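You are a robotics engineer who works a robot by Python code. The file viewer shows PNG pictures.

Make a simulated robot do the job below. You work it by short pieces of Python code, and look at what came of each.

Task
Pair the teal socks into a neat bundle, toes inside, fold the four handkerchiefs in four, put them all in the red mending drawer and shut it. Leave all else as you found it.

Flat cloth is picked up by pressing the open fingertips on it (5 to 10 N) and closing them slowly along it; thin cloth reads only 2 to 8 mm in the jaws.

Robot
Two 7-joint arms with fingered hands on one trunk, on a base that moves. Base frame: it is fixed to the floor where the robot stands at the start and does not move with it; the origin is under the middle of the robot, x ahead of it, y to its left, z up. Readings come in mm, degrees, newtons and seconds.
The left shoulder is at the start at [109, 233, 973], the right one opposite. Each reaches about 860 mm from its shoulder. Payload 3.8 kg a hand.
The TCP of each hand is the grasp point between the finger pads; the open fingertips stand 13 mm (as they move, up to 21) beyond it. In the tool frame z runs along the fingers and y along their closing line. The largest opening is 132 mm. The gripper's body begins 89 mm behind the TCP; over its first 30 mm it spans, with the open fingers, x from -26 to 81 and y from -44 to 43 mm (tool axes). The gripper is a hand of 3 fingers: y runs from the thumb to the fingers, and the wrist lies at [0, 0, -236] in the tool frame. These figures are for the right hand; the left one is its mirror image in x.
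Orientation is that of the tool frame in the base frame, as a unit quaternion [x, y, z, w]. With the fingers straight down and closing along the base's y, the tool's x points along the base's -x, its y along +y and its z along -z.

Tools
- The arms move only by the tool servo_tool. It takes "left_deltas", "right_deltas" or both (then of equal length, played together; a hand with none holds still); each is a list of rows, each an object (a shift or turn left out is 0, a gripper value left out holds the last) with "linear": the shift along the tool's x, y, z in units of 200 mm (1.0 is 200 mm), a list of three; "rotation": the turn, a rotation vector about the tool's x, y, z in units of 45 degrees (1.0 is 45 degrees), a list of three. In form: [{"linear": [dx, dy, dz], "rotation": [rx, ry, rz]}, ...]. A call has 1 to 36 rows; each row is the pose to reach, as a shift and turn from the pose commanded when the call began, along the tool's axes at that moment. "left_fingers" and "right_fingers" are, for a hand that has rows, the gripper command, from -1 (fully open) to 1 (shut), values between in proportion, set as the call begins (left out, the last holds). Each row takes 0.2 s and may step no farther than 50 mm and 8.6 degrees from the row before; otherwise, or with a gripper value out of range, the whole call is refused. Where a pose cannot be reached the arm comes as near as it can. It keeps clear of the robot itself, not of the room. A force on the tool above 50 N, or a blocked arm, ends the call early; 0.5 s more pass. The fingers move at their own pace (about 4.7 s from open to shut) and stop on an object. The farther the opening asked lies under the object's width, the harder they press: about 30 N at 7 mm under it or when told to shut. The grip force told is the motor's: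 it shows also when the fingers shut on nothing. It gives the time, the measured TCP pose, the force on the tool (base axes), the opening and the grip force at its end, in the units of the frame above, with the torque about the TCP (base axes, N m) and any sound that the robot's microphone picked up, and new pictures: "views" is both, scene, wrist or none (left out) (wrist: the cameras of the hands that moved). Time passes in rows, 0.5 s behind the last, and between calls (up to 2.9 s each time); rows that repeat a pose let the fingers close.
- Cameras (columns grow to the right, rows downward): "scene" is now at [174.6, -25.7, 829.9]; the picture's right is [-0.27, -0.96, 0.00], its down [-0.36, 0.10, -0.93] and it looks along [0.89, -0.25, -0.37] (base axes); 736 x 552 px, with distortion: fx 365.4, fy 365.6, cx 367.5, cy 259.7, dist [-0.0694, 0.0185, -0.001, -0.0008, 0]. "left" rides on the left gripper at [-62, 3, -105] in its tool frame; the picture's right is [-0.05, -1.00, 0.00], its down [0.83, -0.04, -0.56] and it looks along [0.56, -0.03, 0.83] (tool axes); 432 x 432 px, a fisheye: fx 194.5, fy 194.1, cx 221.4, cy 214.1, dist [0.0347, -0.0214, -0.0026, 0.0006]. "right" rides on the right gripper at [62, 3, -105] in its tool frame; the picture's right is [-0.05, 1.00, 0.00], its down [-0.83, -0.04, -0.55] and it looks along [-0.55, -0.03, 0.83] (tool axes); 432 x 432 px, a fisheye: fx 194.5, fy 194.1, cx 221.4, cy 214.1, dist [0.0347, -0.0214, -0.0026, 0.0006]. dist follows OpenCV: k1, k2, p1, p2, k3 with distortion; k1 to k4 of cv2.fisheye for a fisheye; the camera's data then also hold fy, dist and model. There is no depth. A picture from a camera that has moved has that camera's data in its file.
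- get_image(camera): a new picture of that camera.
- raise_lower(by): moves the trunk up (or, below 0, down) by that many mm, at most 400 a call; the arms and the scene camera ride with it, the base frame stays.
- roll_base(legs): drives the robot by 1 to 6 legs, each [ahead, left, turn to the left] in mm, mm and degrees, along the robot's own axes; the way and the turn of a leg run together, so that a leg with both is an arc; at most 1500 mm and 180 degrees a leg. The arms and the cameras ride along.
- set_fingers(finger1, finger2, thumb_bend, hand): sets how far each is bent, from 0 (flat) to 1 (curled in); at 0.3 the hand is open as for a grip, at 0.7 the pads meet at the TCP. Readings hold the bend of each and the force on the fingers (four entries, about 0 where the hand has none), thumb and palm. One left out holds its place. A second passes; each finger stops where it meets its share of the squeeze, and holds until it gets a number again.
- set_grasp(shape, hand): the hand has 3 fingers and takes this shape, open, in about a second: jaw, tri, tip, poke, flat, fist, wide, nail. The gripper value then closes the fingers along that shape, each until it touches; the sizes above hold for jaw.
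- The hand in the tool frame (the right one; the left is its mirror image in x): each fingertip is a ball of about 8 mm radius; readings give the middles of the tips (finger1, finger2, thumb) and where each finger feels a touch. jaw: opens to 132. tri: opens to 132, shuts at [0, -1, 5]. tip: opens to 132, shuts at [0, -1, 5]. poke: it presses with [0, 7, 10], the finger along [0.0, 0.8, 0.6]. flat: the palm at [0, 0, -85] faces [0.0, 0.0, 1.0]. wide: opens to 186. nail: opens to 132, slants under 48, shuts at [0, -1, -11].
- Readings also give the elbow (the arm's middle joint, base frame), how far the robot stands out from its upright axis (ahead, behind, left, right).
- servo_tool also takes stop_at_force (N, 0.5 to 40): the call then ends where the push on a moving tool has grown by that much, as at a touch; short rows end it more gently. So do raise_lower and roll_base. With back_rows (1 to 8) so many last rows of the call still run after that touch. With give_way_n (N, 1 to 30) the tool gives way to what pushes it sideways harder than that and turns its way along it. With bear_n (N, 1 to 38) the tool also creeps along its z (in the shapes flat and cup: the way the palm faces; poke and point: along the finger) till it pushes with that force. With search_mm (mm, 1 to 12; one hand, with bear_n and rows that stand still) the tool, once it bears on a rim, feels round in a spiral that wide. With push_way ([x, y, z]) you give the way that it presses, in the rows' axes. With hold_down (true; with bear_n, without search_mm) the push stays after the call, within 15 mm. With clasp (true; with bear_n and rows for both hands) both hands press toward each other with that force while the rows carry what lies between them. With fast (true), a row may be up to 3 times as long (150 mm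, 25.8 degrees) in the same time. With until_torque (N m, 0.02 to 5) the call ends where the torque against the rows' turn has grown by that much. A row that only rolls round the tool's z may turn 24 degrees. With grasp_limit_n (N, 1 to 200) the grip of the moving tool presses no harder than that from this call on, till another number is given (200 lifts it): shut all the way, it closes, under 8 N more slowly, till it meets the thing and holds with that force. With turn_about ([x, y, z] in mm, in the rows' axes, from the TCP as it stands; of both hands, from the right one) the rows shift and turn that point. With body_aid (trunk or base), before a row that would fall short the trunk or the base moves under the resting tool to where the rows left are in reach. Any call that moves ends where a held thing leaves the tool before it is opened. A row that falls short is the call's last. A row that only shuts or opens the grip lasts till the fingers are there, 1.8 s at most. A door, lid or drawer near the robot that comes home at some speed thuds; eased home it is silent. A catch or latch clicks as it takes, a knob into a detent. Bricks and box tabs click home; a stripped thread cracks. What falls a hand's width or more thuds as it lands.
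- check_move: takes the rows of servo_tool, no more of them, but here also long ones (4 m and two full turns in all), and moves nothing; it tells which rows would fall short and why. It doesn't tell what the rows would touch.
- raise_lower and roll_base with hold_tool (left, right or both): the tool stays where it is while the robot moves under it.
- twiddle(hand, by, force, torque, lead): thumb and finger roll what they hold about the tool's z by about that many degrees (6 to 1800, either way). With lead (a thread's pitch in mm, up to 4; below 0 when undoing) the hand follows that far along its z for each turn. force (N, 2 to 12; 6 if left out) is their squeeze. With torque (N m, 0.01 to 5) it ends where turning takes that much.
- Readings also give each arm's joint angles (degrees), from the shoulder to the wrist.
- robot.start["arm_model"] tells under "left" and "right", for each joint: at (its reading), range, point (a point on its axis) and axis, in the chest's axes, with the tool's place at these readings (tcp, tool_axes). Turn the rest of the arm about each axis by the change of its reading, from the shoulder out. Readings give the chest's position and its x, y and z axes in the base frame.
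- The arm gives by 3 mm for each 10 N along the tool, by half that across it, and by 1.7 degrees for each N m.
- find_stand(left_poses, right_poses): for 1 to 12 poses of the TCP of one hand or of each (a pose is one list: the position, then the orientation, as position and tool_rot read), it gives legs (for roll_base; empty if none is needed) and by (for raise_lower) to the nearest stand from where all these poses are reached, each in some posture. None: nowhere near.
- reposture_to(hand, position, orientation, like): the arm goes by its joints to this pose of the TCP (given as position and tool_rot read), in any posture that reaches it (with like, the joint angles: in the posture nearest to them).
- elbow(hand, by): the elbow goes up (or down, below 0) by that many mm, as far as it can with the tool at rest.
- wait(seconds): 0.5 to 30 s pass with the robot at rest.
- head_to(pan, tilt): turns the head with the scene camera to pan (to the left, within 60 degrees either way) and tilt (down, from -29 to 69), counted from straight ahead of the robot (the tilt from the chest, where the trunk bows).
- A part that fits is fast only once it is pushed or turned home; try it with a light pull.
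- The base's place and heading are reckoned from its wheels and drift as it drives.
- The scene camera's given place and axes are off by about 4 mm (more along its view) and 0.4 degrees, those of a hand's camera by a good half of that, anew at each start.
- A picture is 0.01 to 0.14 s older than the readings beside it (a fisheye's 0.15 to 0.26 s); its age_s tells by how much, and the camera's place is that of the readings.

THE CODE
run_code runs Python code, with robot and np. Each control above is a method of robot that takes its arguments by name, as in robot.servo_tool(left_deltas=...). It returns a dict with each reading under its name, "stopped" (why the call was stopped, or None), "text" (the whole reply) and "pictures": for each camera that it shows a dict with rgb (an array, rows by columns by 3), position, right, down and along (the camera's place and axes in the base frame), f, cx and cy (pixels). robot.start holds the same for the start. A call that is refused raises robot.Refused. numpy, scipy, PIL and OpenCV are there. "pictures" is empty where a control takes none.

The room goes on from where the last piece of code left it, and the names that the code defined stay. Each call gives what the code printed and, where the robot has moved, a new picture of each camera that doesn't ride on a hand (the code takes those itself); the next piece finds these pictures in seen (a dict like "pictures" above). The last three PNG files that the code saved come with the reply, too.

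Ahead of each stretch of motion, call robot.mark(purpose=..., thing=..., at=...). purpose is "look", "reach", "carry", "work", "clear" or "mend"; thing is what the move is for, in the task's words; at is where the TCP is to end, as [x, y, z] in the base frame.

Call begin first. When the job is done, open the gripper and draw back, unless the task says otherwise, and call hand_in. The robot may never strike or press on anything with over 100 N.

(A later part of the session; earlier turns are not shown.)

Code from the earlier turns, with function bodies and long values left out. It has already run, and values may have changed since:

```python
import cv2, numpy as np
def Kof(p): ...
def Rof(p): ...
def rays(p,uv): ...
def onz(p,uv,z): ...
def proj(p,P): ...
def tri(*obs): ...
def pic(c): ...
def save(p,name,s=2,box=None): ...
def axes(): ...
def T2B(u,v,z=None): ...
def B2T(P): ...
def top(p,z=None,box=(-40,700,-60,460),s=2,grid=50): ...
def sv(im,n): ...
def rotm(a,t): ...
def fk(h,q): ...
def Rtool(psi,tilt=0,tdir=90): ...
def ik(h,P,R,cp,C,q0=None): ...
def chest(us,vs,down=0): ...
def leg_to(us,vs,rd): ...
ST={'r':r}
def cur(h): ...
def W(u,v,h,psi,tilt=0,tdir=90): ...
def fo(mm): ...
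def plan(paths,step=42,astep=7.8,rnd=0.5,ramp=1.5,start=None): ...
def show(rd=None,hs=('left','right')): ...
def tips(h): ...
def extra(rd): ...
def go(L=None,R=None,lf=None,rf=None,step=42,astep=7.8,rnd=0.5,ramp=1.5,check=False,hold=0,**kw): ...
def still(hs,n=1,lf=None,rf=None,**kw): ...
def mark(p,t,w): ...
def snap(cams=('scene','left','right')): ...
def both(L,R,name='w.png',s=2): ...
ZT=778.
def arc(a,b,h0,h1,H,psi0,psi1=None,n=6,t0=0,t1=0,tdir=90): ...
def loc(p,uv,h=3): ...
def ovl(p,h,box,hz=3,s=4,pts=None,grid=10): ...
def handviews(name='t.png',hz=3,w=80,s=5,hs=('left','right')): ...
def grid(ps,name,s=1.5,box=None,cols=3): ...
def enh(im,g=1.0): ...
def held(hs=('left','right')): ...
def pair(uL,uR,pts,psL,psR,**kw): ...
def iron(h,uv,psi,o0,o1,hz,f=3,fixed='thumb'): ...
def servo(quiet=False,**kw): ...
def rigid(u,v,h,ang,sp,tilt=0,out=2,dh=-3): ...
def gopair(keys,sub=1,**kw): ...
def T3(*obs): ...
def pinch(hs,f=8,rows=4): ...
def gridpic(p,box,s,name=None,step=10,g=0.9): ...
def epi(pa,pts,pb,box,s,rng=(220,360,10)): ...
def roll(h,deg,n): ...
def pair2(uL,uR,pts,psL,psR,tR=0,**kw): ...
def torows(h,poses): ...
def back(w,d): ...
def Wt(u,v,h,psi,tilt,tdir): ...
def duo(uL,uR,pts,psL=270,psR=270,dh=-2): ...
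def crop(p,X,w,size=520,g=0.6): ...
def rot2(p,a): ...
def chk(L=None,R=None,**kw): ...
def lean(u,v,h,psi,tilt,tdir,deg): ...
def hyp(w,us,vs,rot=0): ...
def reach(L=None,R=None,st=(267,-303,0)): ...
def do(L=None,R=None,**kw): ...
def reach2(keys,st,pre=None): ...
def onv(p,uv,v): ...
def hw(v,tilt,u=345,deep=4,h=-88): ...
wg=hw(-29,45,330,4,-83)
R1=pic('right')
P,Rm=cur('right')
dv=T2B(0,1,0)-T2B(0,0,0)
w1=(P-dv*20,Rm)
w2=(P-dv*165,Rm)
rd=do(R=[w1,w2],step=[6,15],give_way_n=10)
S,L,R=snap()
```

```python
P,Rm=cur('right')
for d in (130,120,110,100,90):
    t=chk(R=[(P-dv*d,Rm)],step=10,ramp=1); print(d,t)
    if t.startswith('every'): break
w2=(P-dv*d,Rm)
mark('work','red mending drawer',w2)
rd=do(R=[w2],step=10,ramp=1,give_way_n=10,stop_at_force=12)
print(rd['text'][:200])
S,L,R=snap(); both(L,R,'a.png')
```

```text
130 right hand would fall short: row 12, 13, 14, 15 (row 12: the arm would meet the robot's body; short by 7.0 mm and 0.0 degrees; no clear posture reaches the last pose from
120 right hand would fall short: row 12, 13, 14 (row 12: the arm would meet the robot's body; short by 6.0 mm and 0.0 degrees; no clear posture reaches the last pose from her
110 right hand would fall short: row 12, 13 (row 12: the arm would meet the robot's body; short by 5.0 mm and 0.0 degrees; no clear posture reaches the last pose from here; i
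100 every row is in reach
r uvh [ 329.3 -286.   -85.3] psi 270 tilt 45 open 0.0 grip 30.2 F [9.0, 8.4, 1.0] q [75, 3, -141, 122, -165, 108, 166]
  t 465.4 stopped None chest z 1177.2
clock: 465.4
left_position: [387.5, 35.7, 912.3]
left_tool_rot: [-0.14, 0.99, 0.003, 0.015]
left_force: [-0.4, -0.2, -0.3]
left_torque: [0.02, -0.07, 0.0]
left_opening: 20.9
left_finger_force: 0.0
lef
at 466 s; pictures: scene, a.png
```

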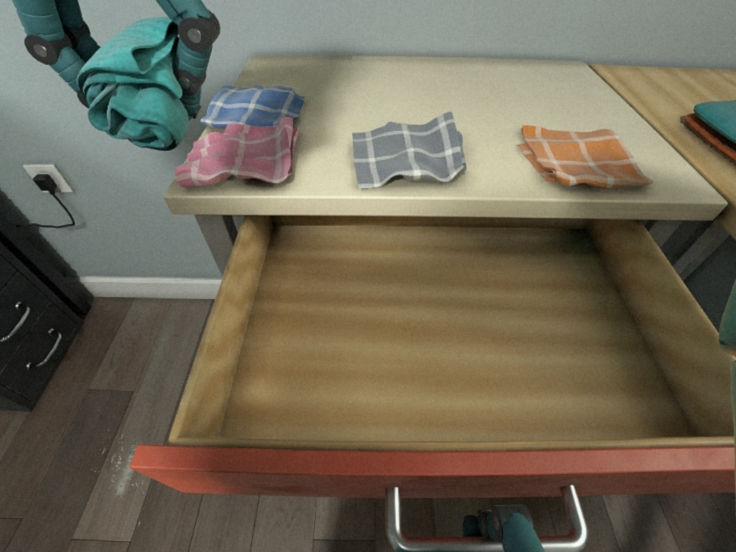

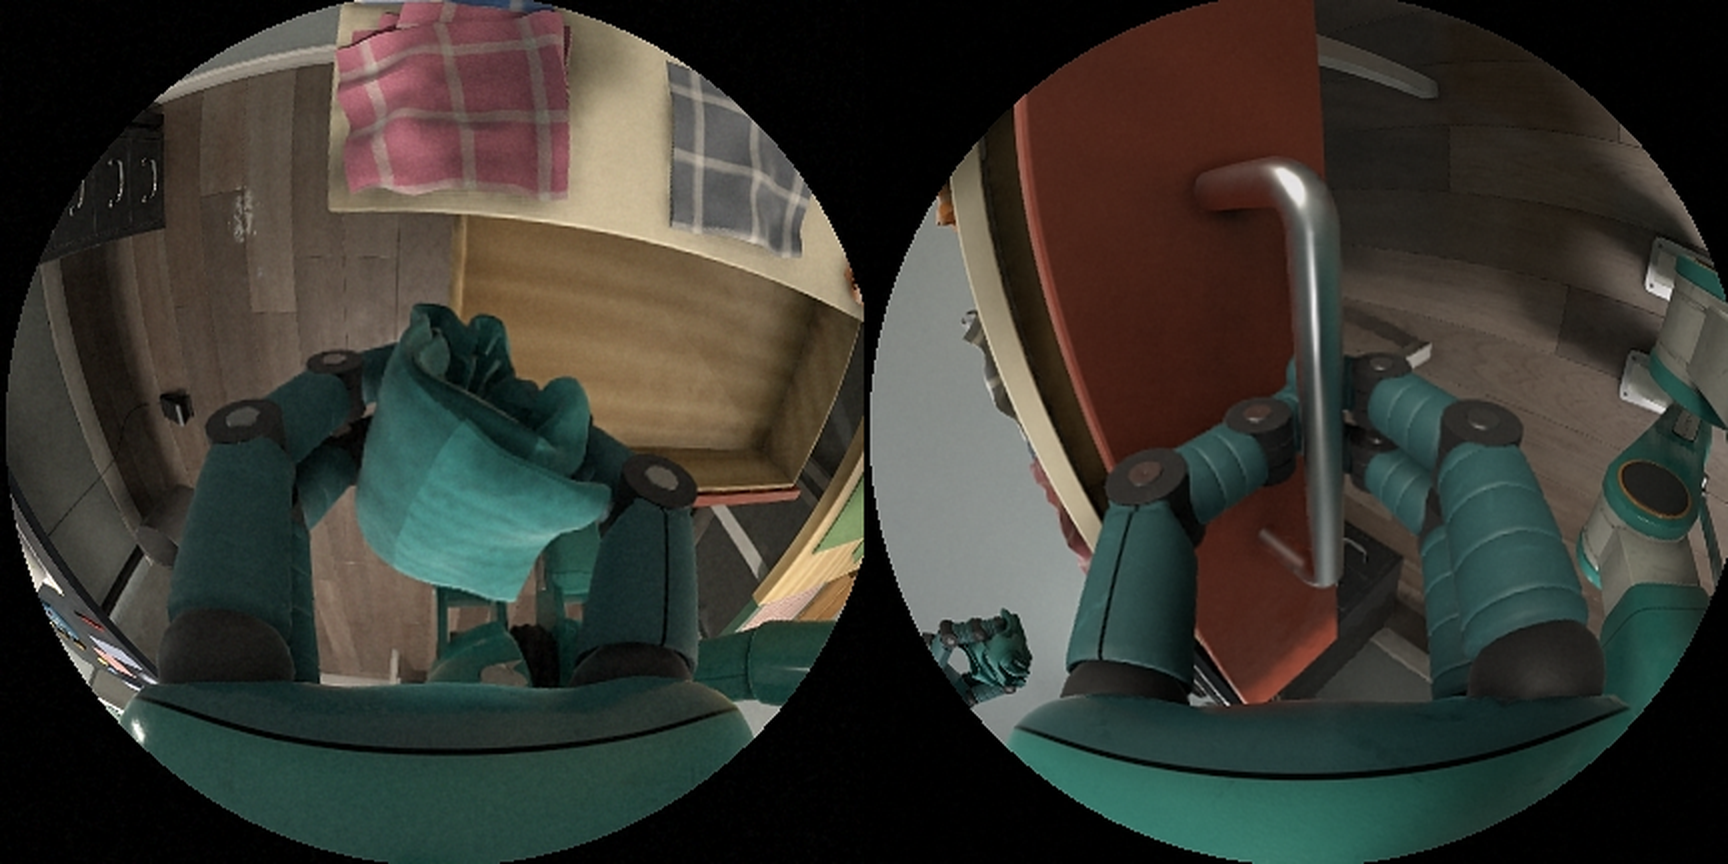

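```python
for h in (-115,-120,-125,-130):
    print(h,'S',[np.round(loc(S,uv,h)[0]) for uv in [(275,224.5),(590,229),(221,437),(696,437),(245,330),(640,330)]],'L',[np.round(loc(L,uv,h)[0]) for uv in [(377,226),(408,157),(235,112)]])
for h in (-35,-42,-50):
    print(h,'S top',[np.round(loc(S,uv,h)[0]) for uv in [(169,441),(246,217),(640,221),(735,362),(450,440),(450,447),(137,446),(131,468)]],'L',[np.round(loc(L,uv,h)[0]) for uv in [(397,243),(429,161),(229,108),(226,155)]])
save(S,'s.png',2.5,(100,190,736,520)); save(L,'a.png',6,(210,90,432,270))
```

```text
-115 S [array([91., 80.]), array([562.,  73.]), array([  90., -218.]), array([ 551., -222.]), array([  87., -100.]), array([ 553., -101.])] L [array([ 528., -233.]), array([550., -18.]), array([92., -8.])]
-120 S [array([89., 85.]), array([567.,  79.]), array([  88., -217.]), array([ 556., -221.]), array([ 85., -97.]), array([558., -98.])] L [array([ 535., -237.]), array([557., -18.]), array([93., -8.])]
-125 S [array([87., 90.]), array([571.,  84.]), array([  86., -216.]), array([ 560., -219.]), array([ 83., -94.]), array([562., -95.])] L [array([ 541., -240.]), array([564., -19.]), array([93., -9.])]
-130 S [array([85., 96.]), array([576.,  90.]), array([  84., -214.]), array([ 565., -218.]), array([ 81., -91.]), array([566., -92.])] L [array([ 548., -243.]), array([571., -19.]), array([93., -9.])]
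-35 S top [array([  82., -244.]), array([84.,  6.]), array([559.,   3.]), array([ 555., -182.]), array([ 291., -241.]), array([ 290., -246.]), array([  59., -249.]), array([  60., -264.])] L [array([ 550., -233.]), array([539.,  -1.]), array([78., -1.]), array([ 79., -69.])]
-42 S top [array([  78., -243.]), array([81., 14.]), array([568.,  11.]), array([ 563., -179.]), array([ 292., -239.]), array([ 292., -244.]), array([  55., -247.]), array([  56., -262.])] L [array([ 562., -239.]), array([551.,  -1.]), array([79., -1.]), array([ 79., -70.])]
-50 S top [array([  74., -241.]), array([77., 23.]), array([577.,  20.]), array([ 572., -175.]), array([ 294., -237.]), array([ 293., -242.]), array([  50., -245.]), array([  51., -261.])] L [array([ 576., -246.]), array([564.,  -1.]), array([79., -1.]), array([ 79., -72.])]
at 466 s; pictures: s.png, a.png
```

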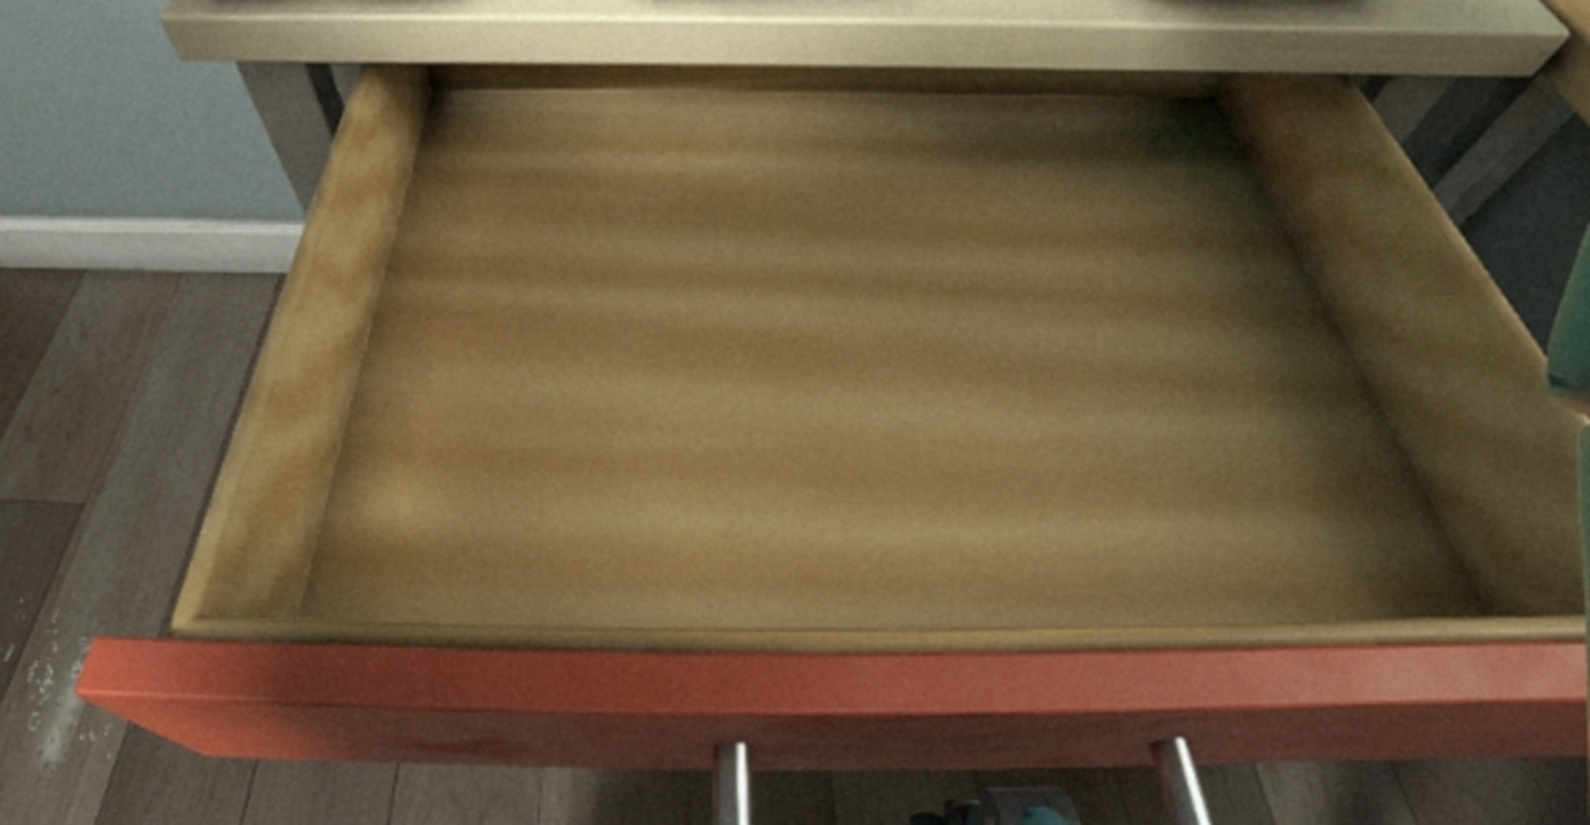

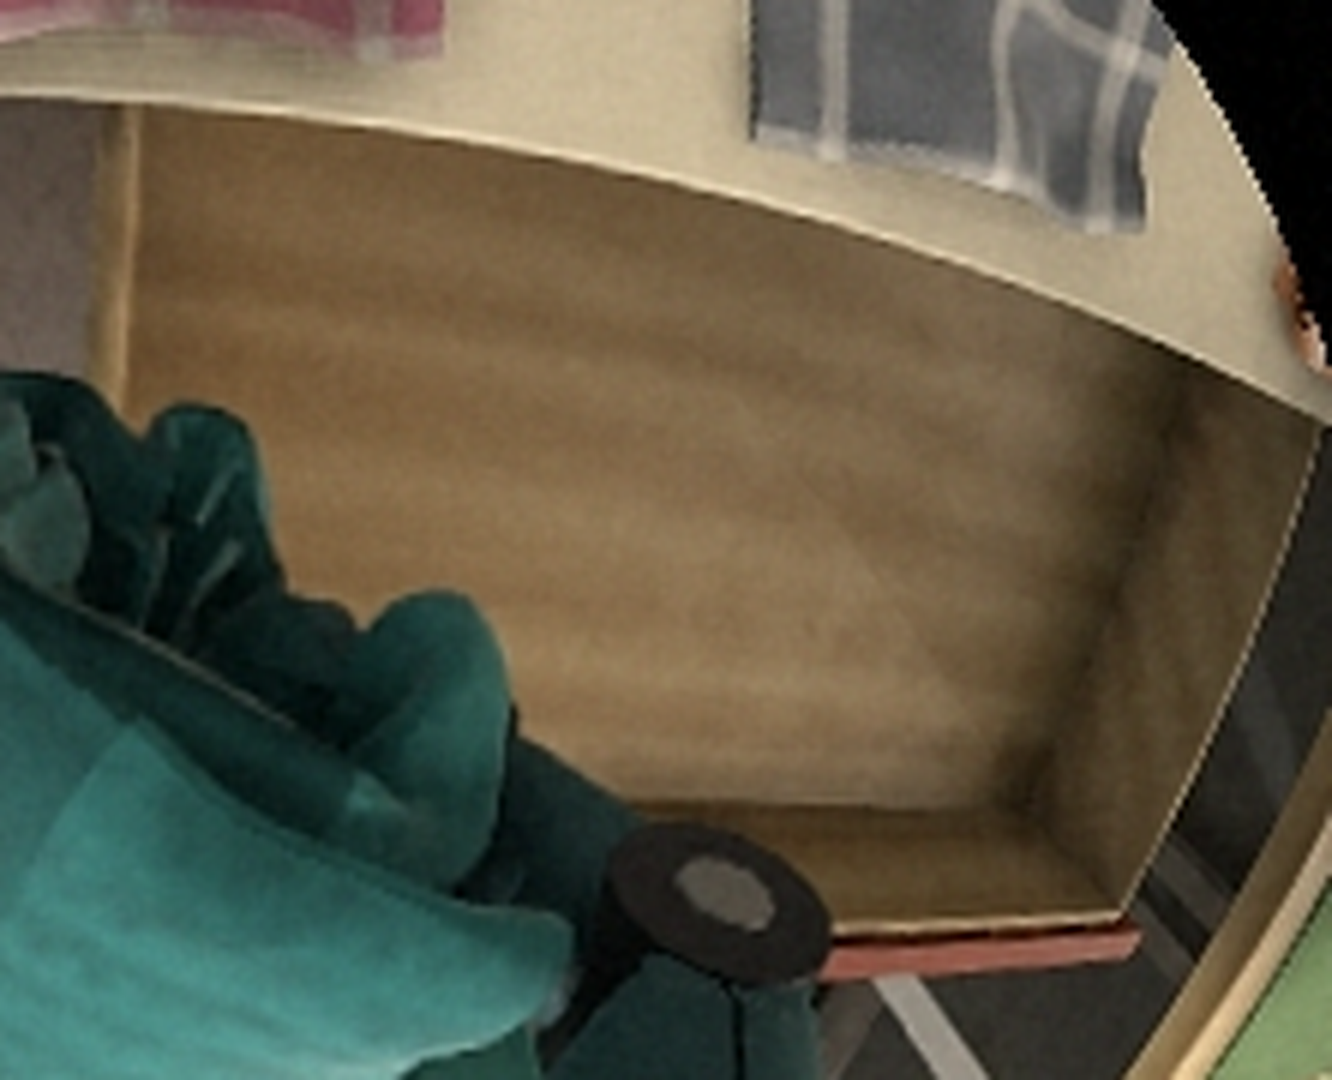

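```python
for t,d in ((35,32),(38,32),(40,30)):
    e1=back(W(329.3,-288,-85.3,270,t),d)
    Rp=[e1,W(350,-290,-5,270,28),W(380,-190,50,270,30),W(390,-90,70,270,35)]
    print(t,chk(R=Rp,step=[14,26,40,40]))
Lp=[W(150,-110,70,180,2),W(175,-125,0,180,0),W(175,-125,-92,180,0)]
print(chk(L=Lp,step=[30,30,24]))
```

```text
35 right hand would fall short: row 1, 2, 3, 4, 5, 6, 7, 8, 9, 10, 11, 12 (row 1: the arm would meet the robot's body; short by 5.0 mm and 1.0 degrees; another posture of th
38 right hand would fall short: row 1, 2, 3, 4, 5, 6, 7, 8, 9, 10, 11, 12 (row 1: the arm would meet the robot's body; short by 5.0 mm and 1.0 degrees; another posture of th
40 right hand would fall short: row 1, 2, 3, 4, 5, 6, 7, 8, 9, 10, 11, 12 (row 1: the arm would meet the robot's body; short by 5.0 mm and 1.0 degrees; another posture of th
every row is in reach
at 466 s; pictures: scene
```

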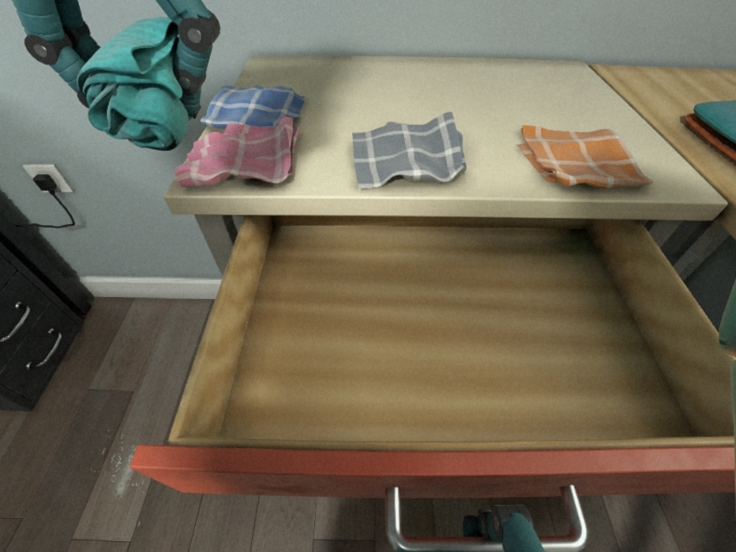

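```python
for u0,u1,t,d in ((345,362,40,28),(350,366,35,28),(355,366,45,28),(360,368,35,25),(345,360,30,25)):
    e0=W(u0,-287,-85.3,270,(45+t)/2)
    e1=back(W(u1,-288,-85.3,270,t),d)
    Rp=[e0,e1,W(400,-285,-5,270,25),W(410,-190,50,270,28),W(390,-90,70,270,35)]
    print(u0,u1,t,chk(R=Rp,step=[14,14,26,40,40]))
print(ST['r']['right_elbow'],B2T(np.array(ST['r']['right_elbow'])),B2T(np.array(ST['r']['chest position'])))
```

```text
345 362 40 right hand would fall short: row 3, 4, 5, 6, 7, 8, 9, 10, 11 (row 3: the arm would meet the robot's body; short by 5.0 mm and 0.0 degrees; another posture of the arm reac
350 366 35 right hand would fall short: row 4, 5, 6, 7, 8, 9, 10, 11 (row 4: the arm would meet the robot's body; short by 8.0 mm and 1.0 degrees; another posture of the arm reaches
355 366 45 right hand would fall short: row 5, 6, 7, 8, 9, 10, 11, 12 (row 5: the arm would meet the robot's body; short by 15.0 mm and 1.0 degrees; another posture of the arm reach
360 368 35 right hand would fall short: row 5, 6, 7, 8, 9, 10, 11 (row 5: the arm would meet the robot's body; short by 6.0 mm and 1.0 degrees; another posture of the arm reaches th
345 360 30 right hand would fall short: row 3, 4, 5, 6, 7, 8, 9, 10 (row 3: the arm would meet the robot's body; short by 7.0 mm and 2.0 degrees; another posture of the arm reaches 
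[333.0, -329.0, 1011.9] [ 407.5 -208.9 1011.9] [ 230.6 -517.  1177.2]
at 466 s; pictures: scene
```

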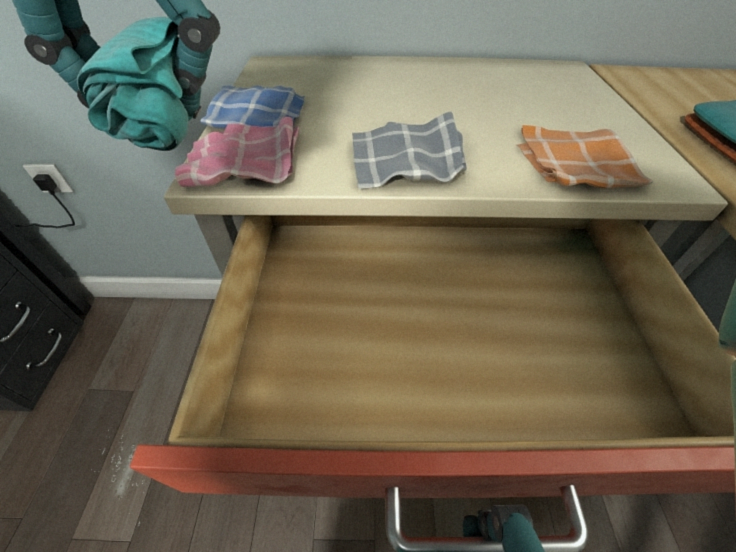

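```python
def wl(u,v,h,tilt,side):
    """tilt toward the table, then the wrist swung to the right about the closing line"""
    P,Rm=W(u,v,h,270,tilt); return (P,Rm@rotm(np.array([0,1.,0]),np.radians(-side)))
print(B2T(back(wl(330,-286,-85,45,15),236)[0]),B2T(back(wl(330,-286,-85,45,0),236)[0]))
for tilt in (45,38,30):
  for side in (8,16,24):
    e0=wl(345,-287,-85,(45+tilt)/2,side*0.7)
    e1=back(wl(350,-288,-85,tilt,side),30)
    Rp=[e0,e1,wl(385,-290,-5,tilt-8,side),wl(400,-190,50,28,side/2),W(390,-90,70,270,35)]
    print(tilt,side,chk(R=Rp,step=[14,14,26,40,40]))
```

```text
[ 391.1 -447.2  854.2] [ 330.  -452.9  859.9]
45 8 right hand would fall short: row 2, 3, 4, 5, 6, 7, 8, 9, 10, 11 (row 2: joint 3, 5, 7 at its end (1 is at the shoulder); short by 10.0 mm and 4.0 degrees; another posture
45 16 right hand would fall short: row 2, 3, 4, 5, 6, 7, 8, 9, 10, 11, 12 (row 2: joint 3, 5, 7 at its end (1 is at the shoulder); short by 9.0 mm and 7.0 degrees; another post
45 24 right hand would fall short: row 2, 3, 4, 5, 6, 7, 8, 9, 10, 11, 12, 13 (row 2: joint 3, 5, 7 at its end (1 is at the shoulder); short by 7.0 mm and 6.0 degrees; another 
38 8 right hand would fall short: row 2, 3, 4, 5, 6, 7, 8, 9, 10 (row 2: joint 3, 5, 7 at its end (1 is at the shoulder); short by 7.0 mm and 4.0 degrees; another posture of t
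38 16 right hand would fall short: row 2, 3, 4, 5, 6, 7, 8, 9, 10, 11, 12 (row 2: joint 3, 5, 7 at its end (1 is at the shoulder); short by 9.0 mm and 6.0 degrees; another post
38 24 right hand would fall short: row 2, 3, 4, 5, 6, 7, 8, 9, 10, 11, 12, 13 (row 2: joint 3, 5, 7 at its end (1 is at the shoulder); short by 6.0 mm and 6.0 degrees; another 
30 8 right hand would fall short: row 2, 3, 4, 5, 6, 7, 8, 9, 10 (row 2: joint 3, 5, 7 at its end (1 is at the shoulder); short by 7.0 mm and 4.0 degrees; another posture of t
30 16 right hand would fall short: row 2, 3, 4, 5, 6, 7, 8, 9, 10, 11, 12 (row 2: joint 3, 5, 7 at its end (1 is at the shoulder); short by 7.0 mm and 6.0 degrees; another post
30 24 right hand would fall short: row 2, 3, 4, 5, 6, 7, 8, 9, 10, 11, 12, 13 (row 2: joint 3, 5, 7 at its end (1 is at the shoulder); short by 6.0 mm and 6.0 degrees; another
at 466 s; pictures: scene
```

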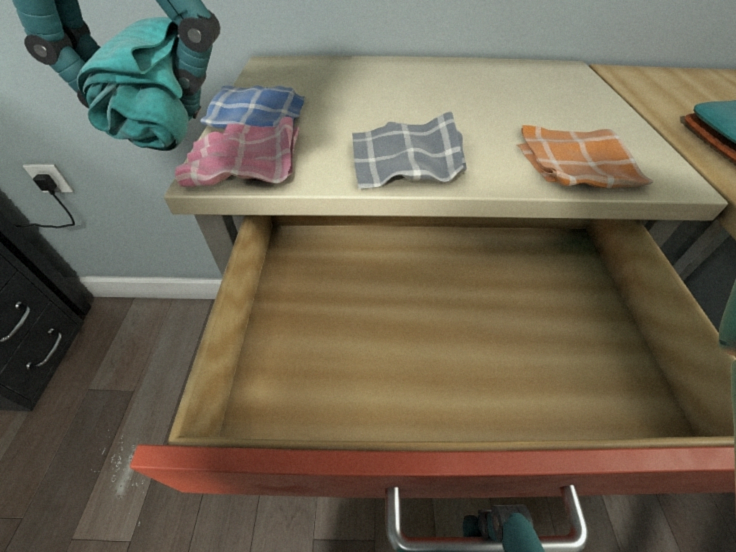

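```python
P,Rm=cur('right')
def onx(p,uv,x,P=P,Rm=Rm):
    d=Rm.T@rays(p,np.array([uv],float))[0]; c=Rm.T@(np.array(p['position'])-P); return c+d*(x-c[0])/d[0]
print('thumb shut',onx(R,(141,239),11),onx(R,(197,208),10),' open32',onx(R,(112,243),11),onx(R,(162,210),10))
print('finger shut',onx(R,(309,212),23),onx(R,(259,183),22),' open32',onx(R,(339,213),23),onx(R,(296,182),22))
for u in (330,350,366):
  for tilt in (30,20,10,0):
    rows=[W(u,-287,-85,270,tilt)]+[W(u,-295,h,270,tilt) for h in (-65,-45,-20,5)]
    t=robot.check_move(right_deltas=torows('right',rows))['text'].split('\n')[0][:125]
    print(u,tilt,t)
```

```text
thumb shut [ 11.  -34.8 -44.4] [ 10.  -12.8 -19.5]  open32 [ 11.  -48.7 -47.1] [ 10.  -31.6 -19.9]
finger shut [ 23.   33.5 -46.7] [ 22.   18.9 -18.1]  open32 [ 23.   46.2 -48.3] [ 22.   38.2 -17.7]
330 30 right hand would fall short: row 1, 2, 3, 4, 5 (row 1: the arm would meet the robot's body; short by 1.0 mm and 15.0 degrees;
330 20 right hand would fall short: row 1, 2, 3, 4, 5 (row 1: the arm would meet the robot's body; short by 1.0 mm and 25.0 degrees;
330 10 right hand would fall short: row 1, 2, 3, 4, 5 (row 1: the arm would meet the robot's body; short by 1.0 mm and 35.0 degrees;
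330 0 right hand would fall short: row 1, 2, 3, 4, 5 (row 1: the arm would meet the robot's body; short by 1.0 mm and 45.0 degrees;
350 30 right hand would fall short: row 2, 3, 4, 5 (row 2: the arm would meet the robot's body; short by 7.0 mm and 0.0 degrees; no 
350 20 right hand would fall short: row 1, 2, 3, 4, 5 (row 1: the arm would meet the robot's body; short by 20.0 mm and 25.0 degrees
350 10 right hand would fall short: row 1, 2, 3, 4, 5 (row 1: the arm would meet the robot's body; short by 20.0 mm and 35.0 degrees
350 0 right hand would fall short: row 1, 2, 3, 4, 5 (row 1: the arm would meet the robot's body; short by 21.0 mm and 45.0 degrees
366 30 right hand would fall short: row 3, 4, 5 (row 3: the arm would meet the robot's body; short by 14.0 mm and 0.0 degrees; the l
366 20 right hand would fall short: row 5 (row 5: joint 4 at its end (1 is at the shoulder); short by 22.0 mm and 0.0 degrees; the l
366 10 right hand would fall short: row 1, 2, 3, 4, 5 (row 1: the arm would meet the robot's body; short by 36.0 mm and 34.0 degrees
366 0 right hand would fall short: row 1, 2, 3, 4, 5 (row 1: the arm would meet the robot's body; short by 36.0 mm and 45.0 degrees
at 466 s; pictures: scene
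```

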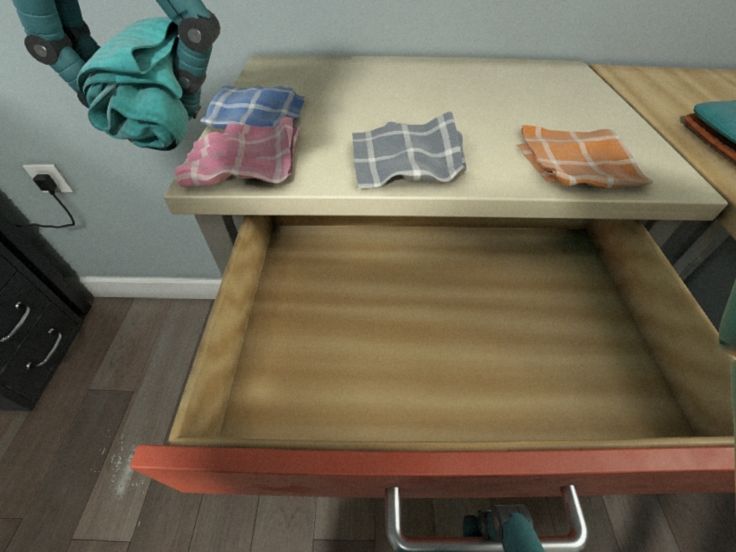

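```python
for uu,t0 in ((366,23),(368,22),(364,24)):
    Rp=[W(358,-287,-85,270,38),W(uu,-289,-83,270,t0),W(uu,-297,-61,270,17),W(uu+2,-297,-35,270,4),W(uu+2,-290,-5,270,-10),W(uu+4,-240,18,270,-4),W(385,-150,45,270,15),W(390,-80,70,270,30)]
    print(uu,t0,chk(R=Rp,step=[16,16,18,24,30,40,40,40],astep=7.8,rnd=0.3))
```

```text
366 23 every row is in reach
368 22 every row is in reach
364 24 every row is in reach
at 466 s; pictures: scene
```

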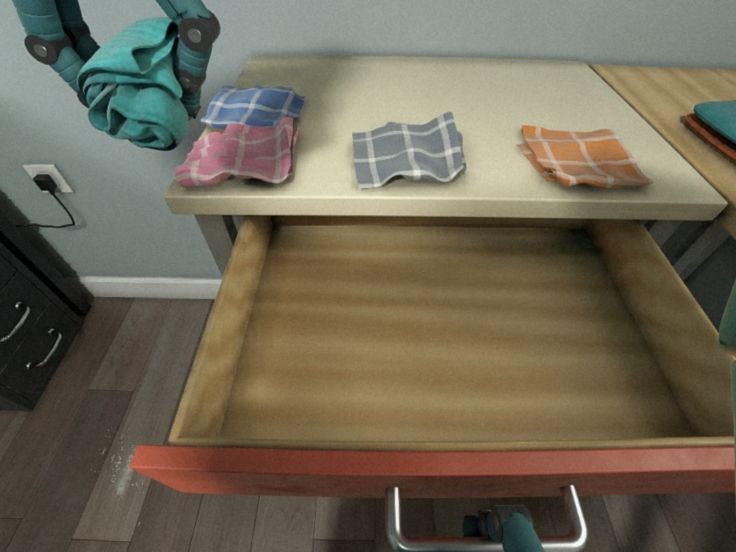

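```python
mark('carry','teal socks',W(172,-125,-92,180,0))
do(L=[W(130,-95,85,180,1)],R=[cur('right')],rf=26,step=24,ramp=1)
uu,t0=364,24
Rp=[W(358,-287,-85,270,38),W(uu,-289,-83,270,t0),W(uu,-297,-61,270,17),W(uu+2,-297,-35,270,4),W(uu+2,-290,-5,270,-10),W(uu+4,-240,18,270,-4),W(395,-150,45,270,15),W(410,-80,70,270,30)]
Lp=[W(150,-110,62,180,1),W(165,-120,38,180,0),W(172,-125,15,180,0),W(172,-125,-12,180,0),W(172,-125,-36,180,0),W(172,-125,-56,180,0),W(172,-125,-78,180,0),W(172,-125,-94,180,0)]
do(L=Lp,R=Rp,step=[16,16,18,24,30,40,40,40],astep=7.8,rnd=0.3,ramp=1)
S,L,R=snap(); both(L,R,'a.png')
```

```text
l uvh [129.9 -96.4  85.9] psi 180 tilt 1 open 20.9 grip 0.6 F [0.6, -0.1, -0.6] q [81, 48, -76, 109, -101, 82, -12]
r uvh [ 329.4 -286.7  -85.1] psi 270 tilt 45 open 24.4 grip 0.1 F [-5.3, -1.3, 3.7] q [75, 3, -141, 122, -165, 108, 166]
  t 468.5 stopped None chest z 1177.2
l uvh [ 171.7 -124.2  -95.1] psi 180 tilt 0 open 20.9 grip 1.1 F [0.4, -0.5, 0.0] q [68, 31, -88, 92, -117, 69, -10]
r uvh [410.9 -84.1  70.5] psi 270 tilt 30 open 24.9 grip 0.0 F [0.4, 0.7, 1.2] q [106, 57, -124, 131, -144, 58, 120]
  t 472.4 stopped None chest z 1176.3
at 472 s; pictures: scene, a.png
```

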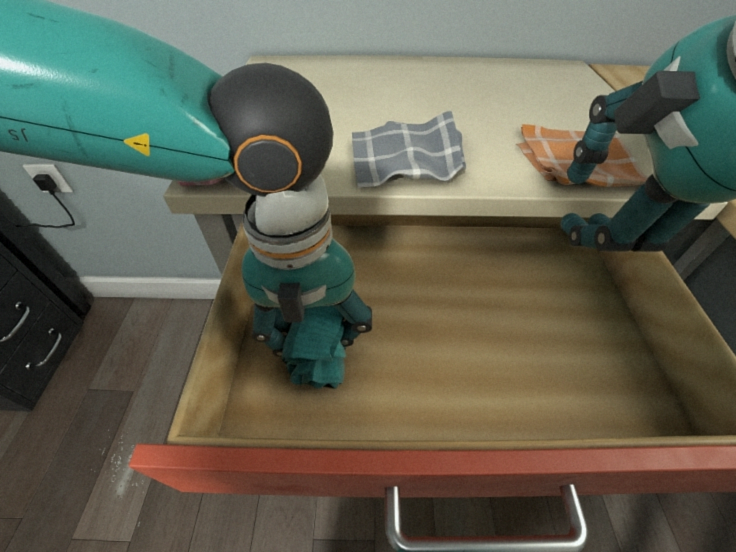

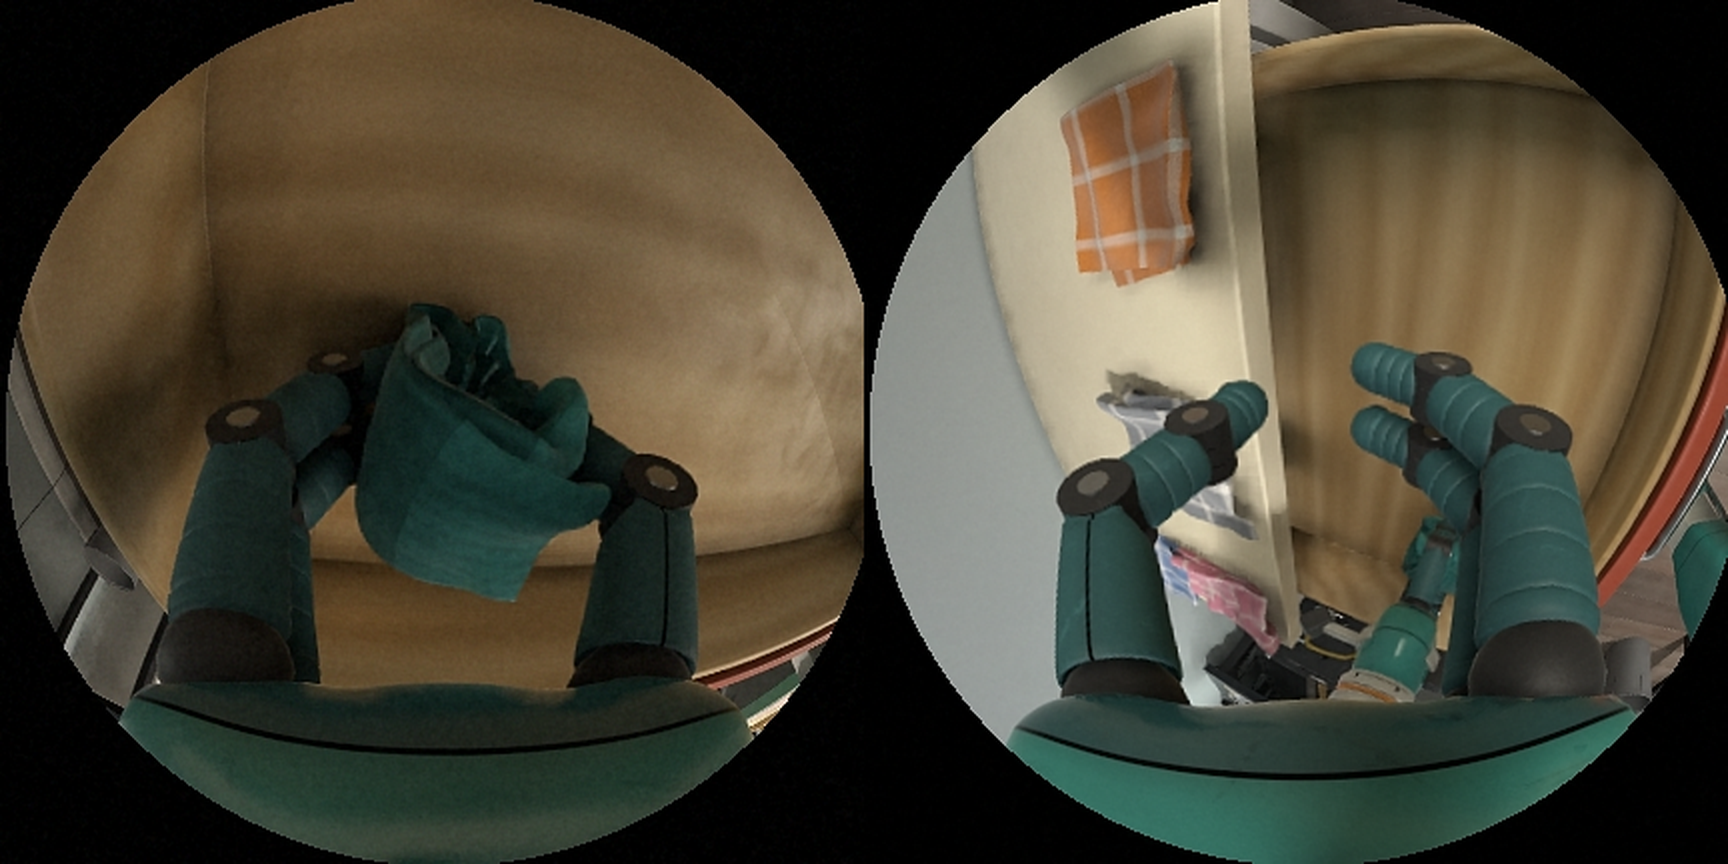

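```python
for h in (-112,-118,-124,-130):
    print(h,'L left line',[np.round(loc(L,uv,h)[0]) for uv in [(103,40),(104,100),(108,160)]],'front',[np.round(loc(L,uv,h)[0]) for uv in [(165,279),(295,283),(400,271)]],'| R right line',[np.round(loc(R,uv,h)[0]) for uv in [(210,45),(280,39)]],'front',[np.round(loc(R,uv,h)[0]) for uv in [(402,130),(385,220)]],'S',np.round(loc(S,(221,437),h)[0]),np.round(loc(S,(696,437),h)[0]))
for h in (-38,-44): print(h,[np.round(loc(R,uv,h)[0]) for uv in [(200,28),(280,11)]],[np.round(loc(L,uv,h)[0]) for uv in [(15,175),(45,255)]])
```

```text
-112 L left line [array([ 89., -13.]), array([ 91., -58.]), array([  88., -101.])] front [array([ 117., -228.]), array([ 258., -230.]), array([ 449., -232.])] | R right line [array([563.,  33.]), array([559., -73.])] front [array([ 462., -239.]), array([ 330., -252.])] S [  91. -220.] [ 548. -224.]
-118 L left line [array([ 86., -10.]), array([ 87., -57.]), array([  85., -103.])] front [array([ 115., -236.]), array([ 263., -238.]), array([ 462., -240.])] | R right line [array([565.,  37.]), array([561., -72.])] front [array([ 462., -241.]), array([ 327., -255.])] S [  89. -218.] [ 553. -222.]
-124 L left line [array([82., -8.]), array([ 83., -57.]), array([  81., -105.])] front [array([ 112., -244.]), array([ 267., -246.]), array([ 476., -248.])] | R right line [array([567.,  41.]), array([563., -70.])] front [array([ 462., -243.]), array([ 324., -257.])] S [  87. -217.] [ 559. -220.]
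-130 L left line [array([78., -6.]), array([ 79., -57.]), array([  77., -106.])] front [array([ 110., -253.]), array([ 271., -254.]), array([ 490., -257.])] | R right line [array([569.,  44.]), array([565., -69.])] front [array([ 462., -245.]), array([ 321., -260.])] S [  85. -215.] [ 564. -219.]
-38 [array([564.,  -2.]), array([569., -93.])] [array([ 83., -79.]), array([  78., -125.])]
-44 [array([567.,   2.]), array([572., -92.])] [array([ 72., -82.]), array([  67., -133.])]
at 472 s; pictures: none, as the robot has not moved
```

```python
w=W(171,-125,-103,180,0)
mark('carry','teal socks',w)
do(L=[w],step=5,ramp=1,stop_at_force=3)
mark('clear','teal socks',w)
still(['left'],6,lf=100)
S,L,R=snap(); both(L,R,'a.png'); save(S,'s.png',4,(200,240,420,440))
```

```text
l uvh [ 171.  -125.1 -102.1] psi 180 tilt 0 open 21.2 grip 0.7 F [0.0, -0.4, 1.6] q [68, 31, -88, 90, -117, 68, -11]
  t 473.5 stopped None chest z 1176.4
l uvh [ 171.  -125.1 -102.6] psi 180 tilt 0 open 100.0 grip 0.1 F [0.2, -0.3, 0.2] q [68, 31, -88, 90, -117, 68, -11]
  t 475.8 stopped None chest z 1176.4
at 476 s; pictures: scene, a.png, s.png
```

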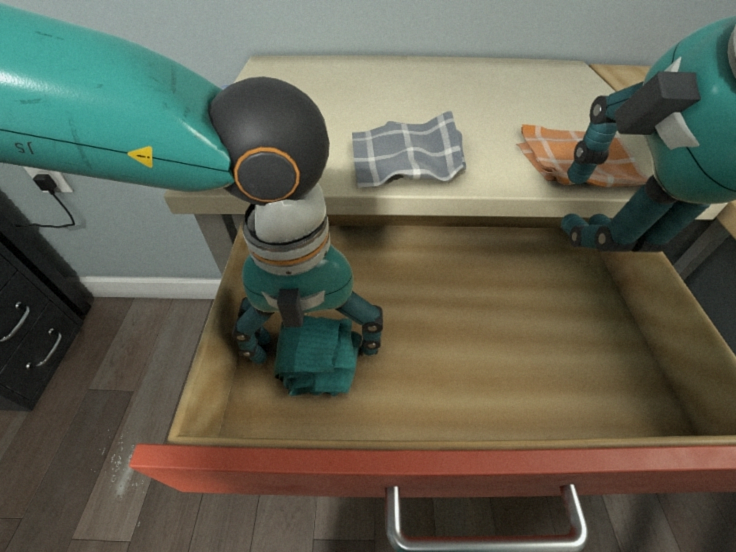

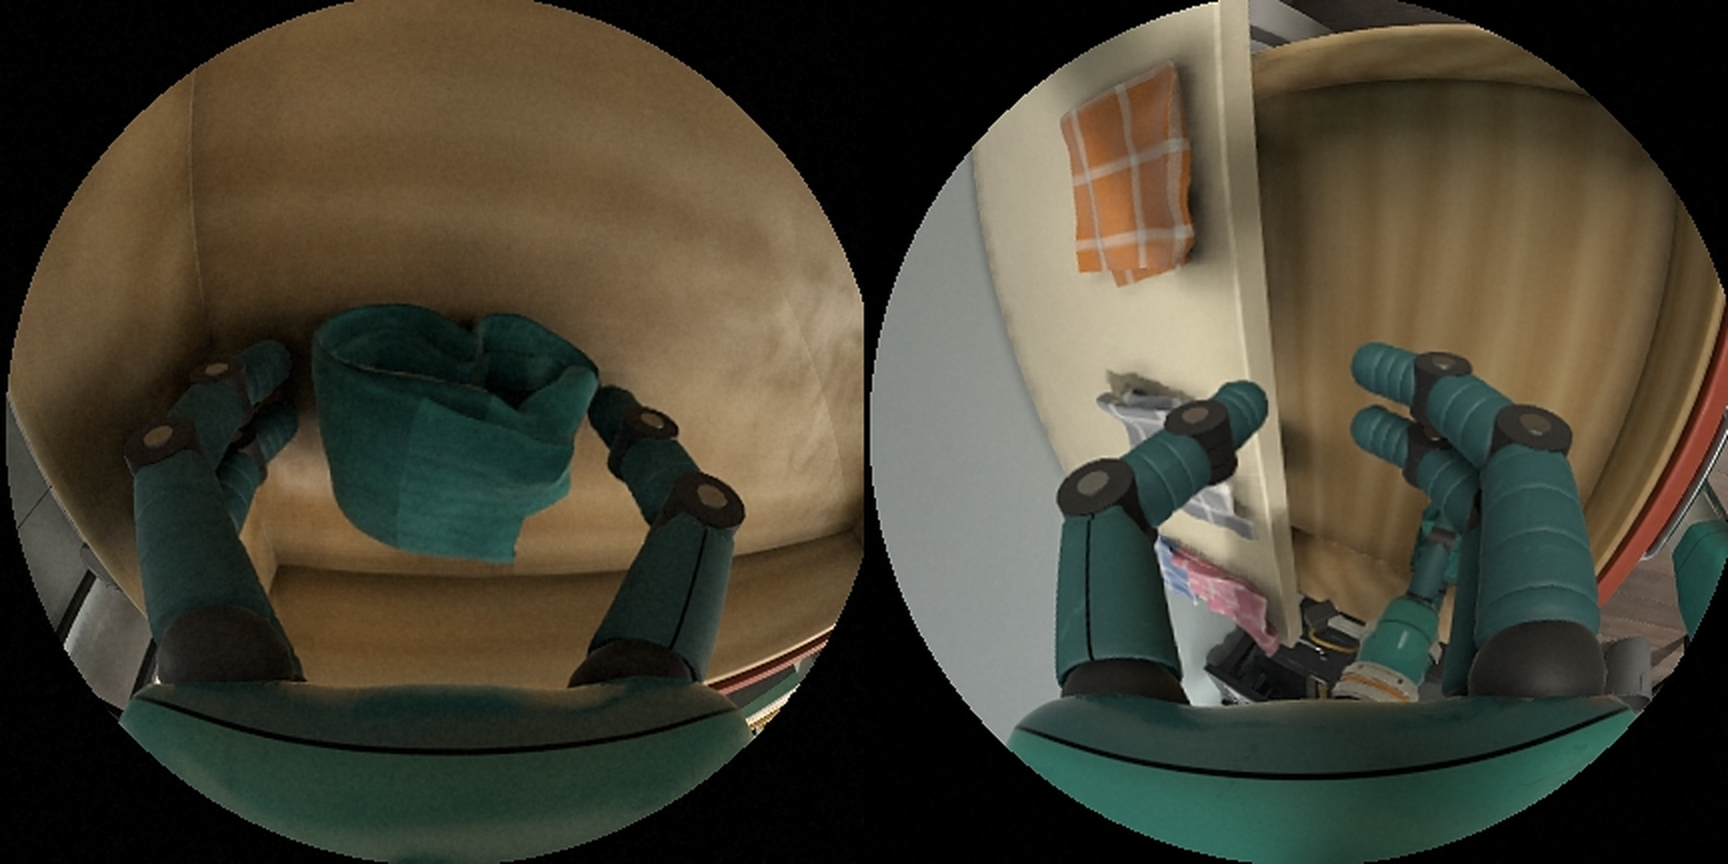

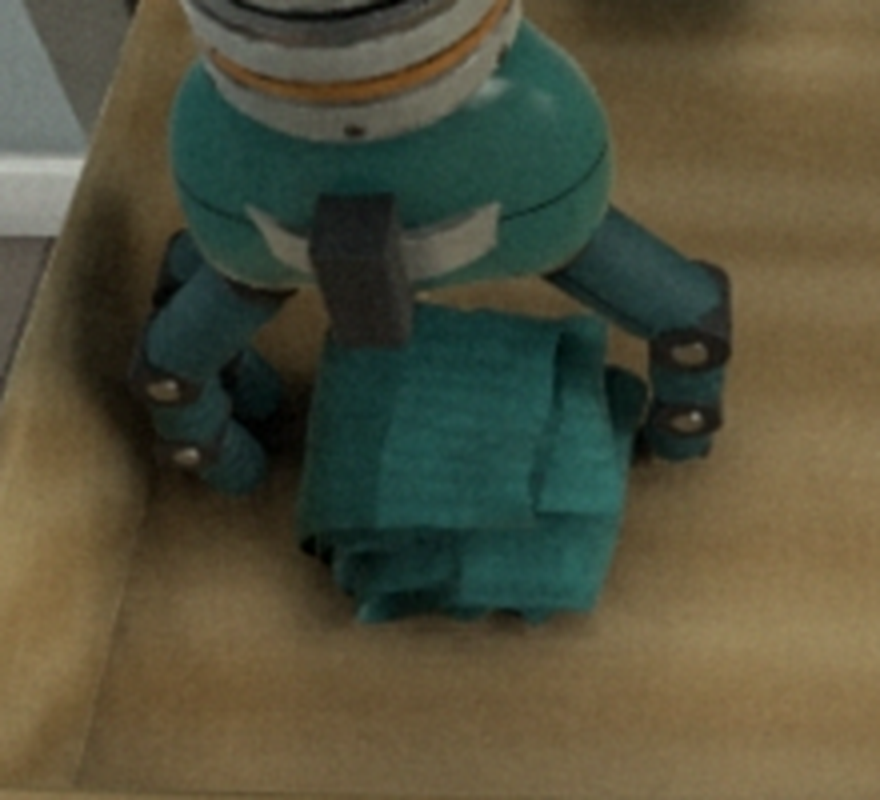

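```python
w0=W(175,-125,-25,180,0)
pre=rigid(502,-14,58,0,78,30,4)
Lp=[W(174,-125,-70,180,0),W(180,-120,-10,184,0),W(300,-80,55,225,12),pre[0]]
Rp=[W(440,-75,72,270,30),W(480,-60,72,270,30),W(525,-35,68,270,30),pre[1]]
print(chk(L=Lp,R=Rp,step=[16,30,44,44],astep=8.2))
# whole transfer, as a test of reach
ks=[(502,20,22,0,78,30,4),(502,30,150,0,76,25,4),(480,-40,150,0,76,25,4),(475,-35,10,0,76,25,4),(475,-90,-55,0,76,27,4),(475,-140,-96,0,76,25,4),(475,-148,-60,0,78,18,4),(400,-100,50,0,78,25,4)]
pts=[rigid(*k) for k in ks]
print(robot.check_move(left_deltas=torows('left',Lp+[p[0] for p in pts]),right_deltas=torows('right',Rp+[p[1] for p in pts]))['text'][:400])
```

```text
every row is in reach
every row is in reach
left fingertips at the last pose, as now bent (base frame): [[375.0, -258.0, 795.0], [381.0, -281.0, 796.0], [479.0, -239.0, 846.0]]
right fingertips at the last pose, as now bent (base frame): [[433.0, -345.0, 814.0], [427.0, -322.0, 815.0], [467.0, -324.0, 834.0]]
at 476 s; pictures: scene
```

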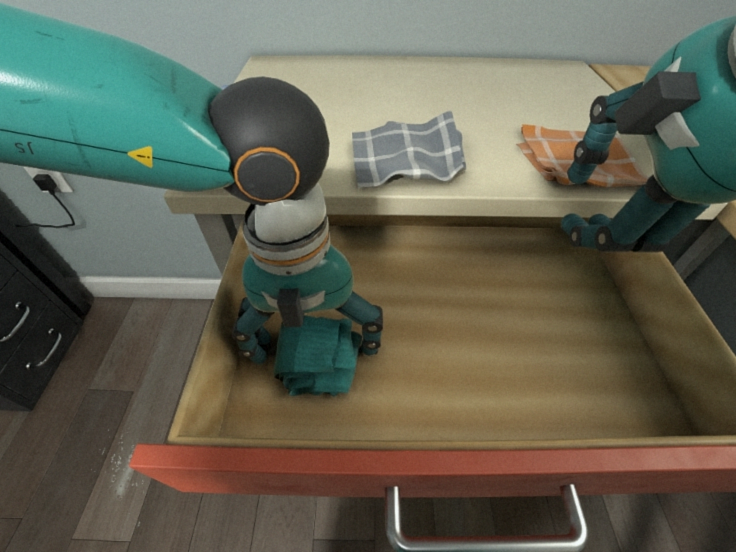

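```python
mark('clear','teal socks',W(177,-124,-35,181,0))
do(L=[W(174.5,-125,-88,180,0),W(177,-124,-35,181,0)],step=[12,26],ramp=1)
Lp=[W(200,-112,15,192,3),W(310,-80,60,228,12),pre[0]]
Rp=[W(450,-70,72,270,30),W(520,-40,68,270,30),pre[1]]
mark('reach','orange handkerchief',pre[0])
do(L=Lp,R=Rp,lf=30,rf=30,step=[40,44,40],astep=8.2)
S,L,R=snap(); both(L,R,'a.png')
X=T2B(502,25,ZT+12)
sv(np.concatenate([crop(L,X,100,900),crop(R,X,100,900)],1),'t.png')
```

```text
l uvh [ 177.1 -124.2  -34.8] psi 181 tilt 0 open 100.0 grip 0.1 F [0.4, 0.0, 0.1] q [73, 34, -84, 99, -112, 75, -7]
  t 477.2 stopped None chest z 1176.3
l uvh [462.7 -13.2  56.2] psi 271 tilt 30 open 30.4 grip 0.0 F [0.4, 0.7, 0.2] q [87, -12, -74, 49, -139, 74, 84]
r uvh [541.1 -14.1  57.8] psi 269 tilt 30 open 28.4 grip 0.1 F [0.6, 0.7, 1.1] q [97, 77, -121, 115, -139, 33, 90]
  t 480.5 stopped None chest z 1176.3
at 480 s; pictures: scene, a.png, t.png
```

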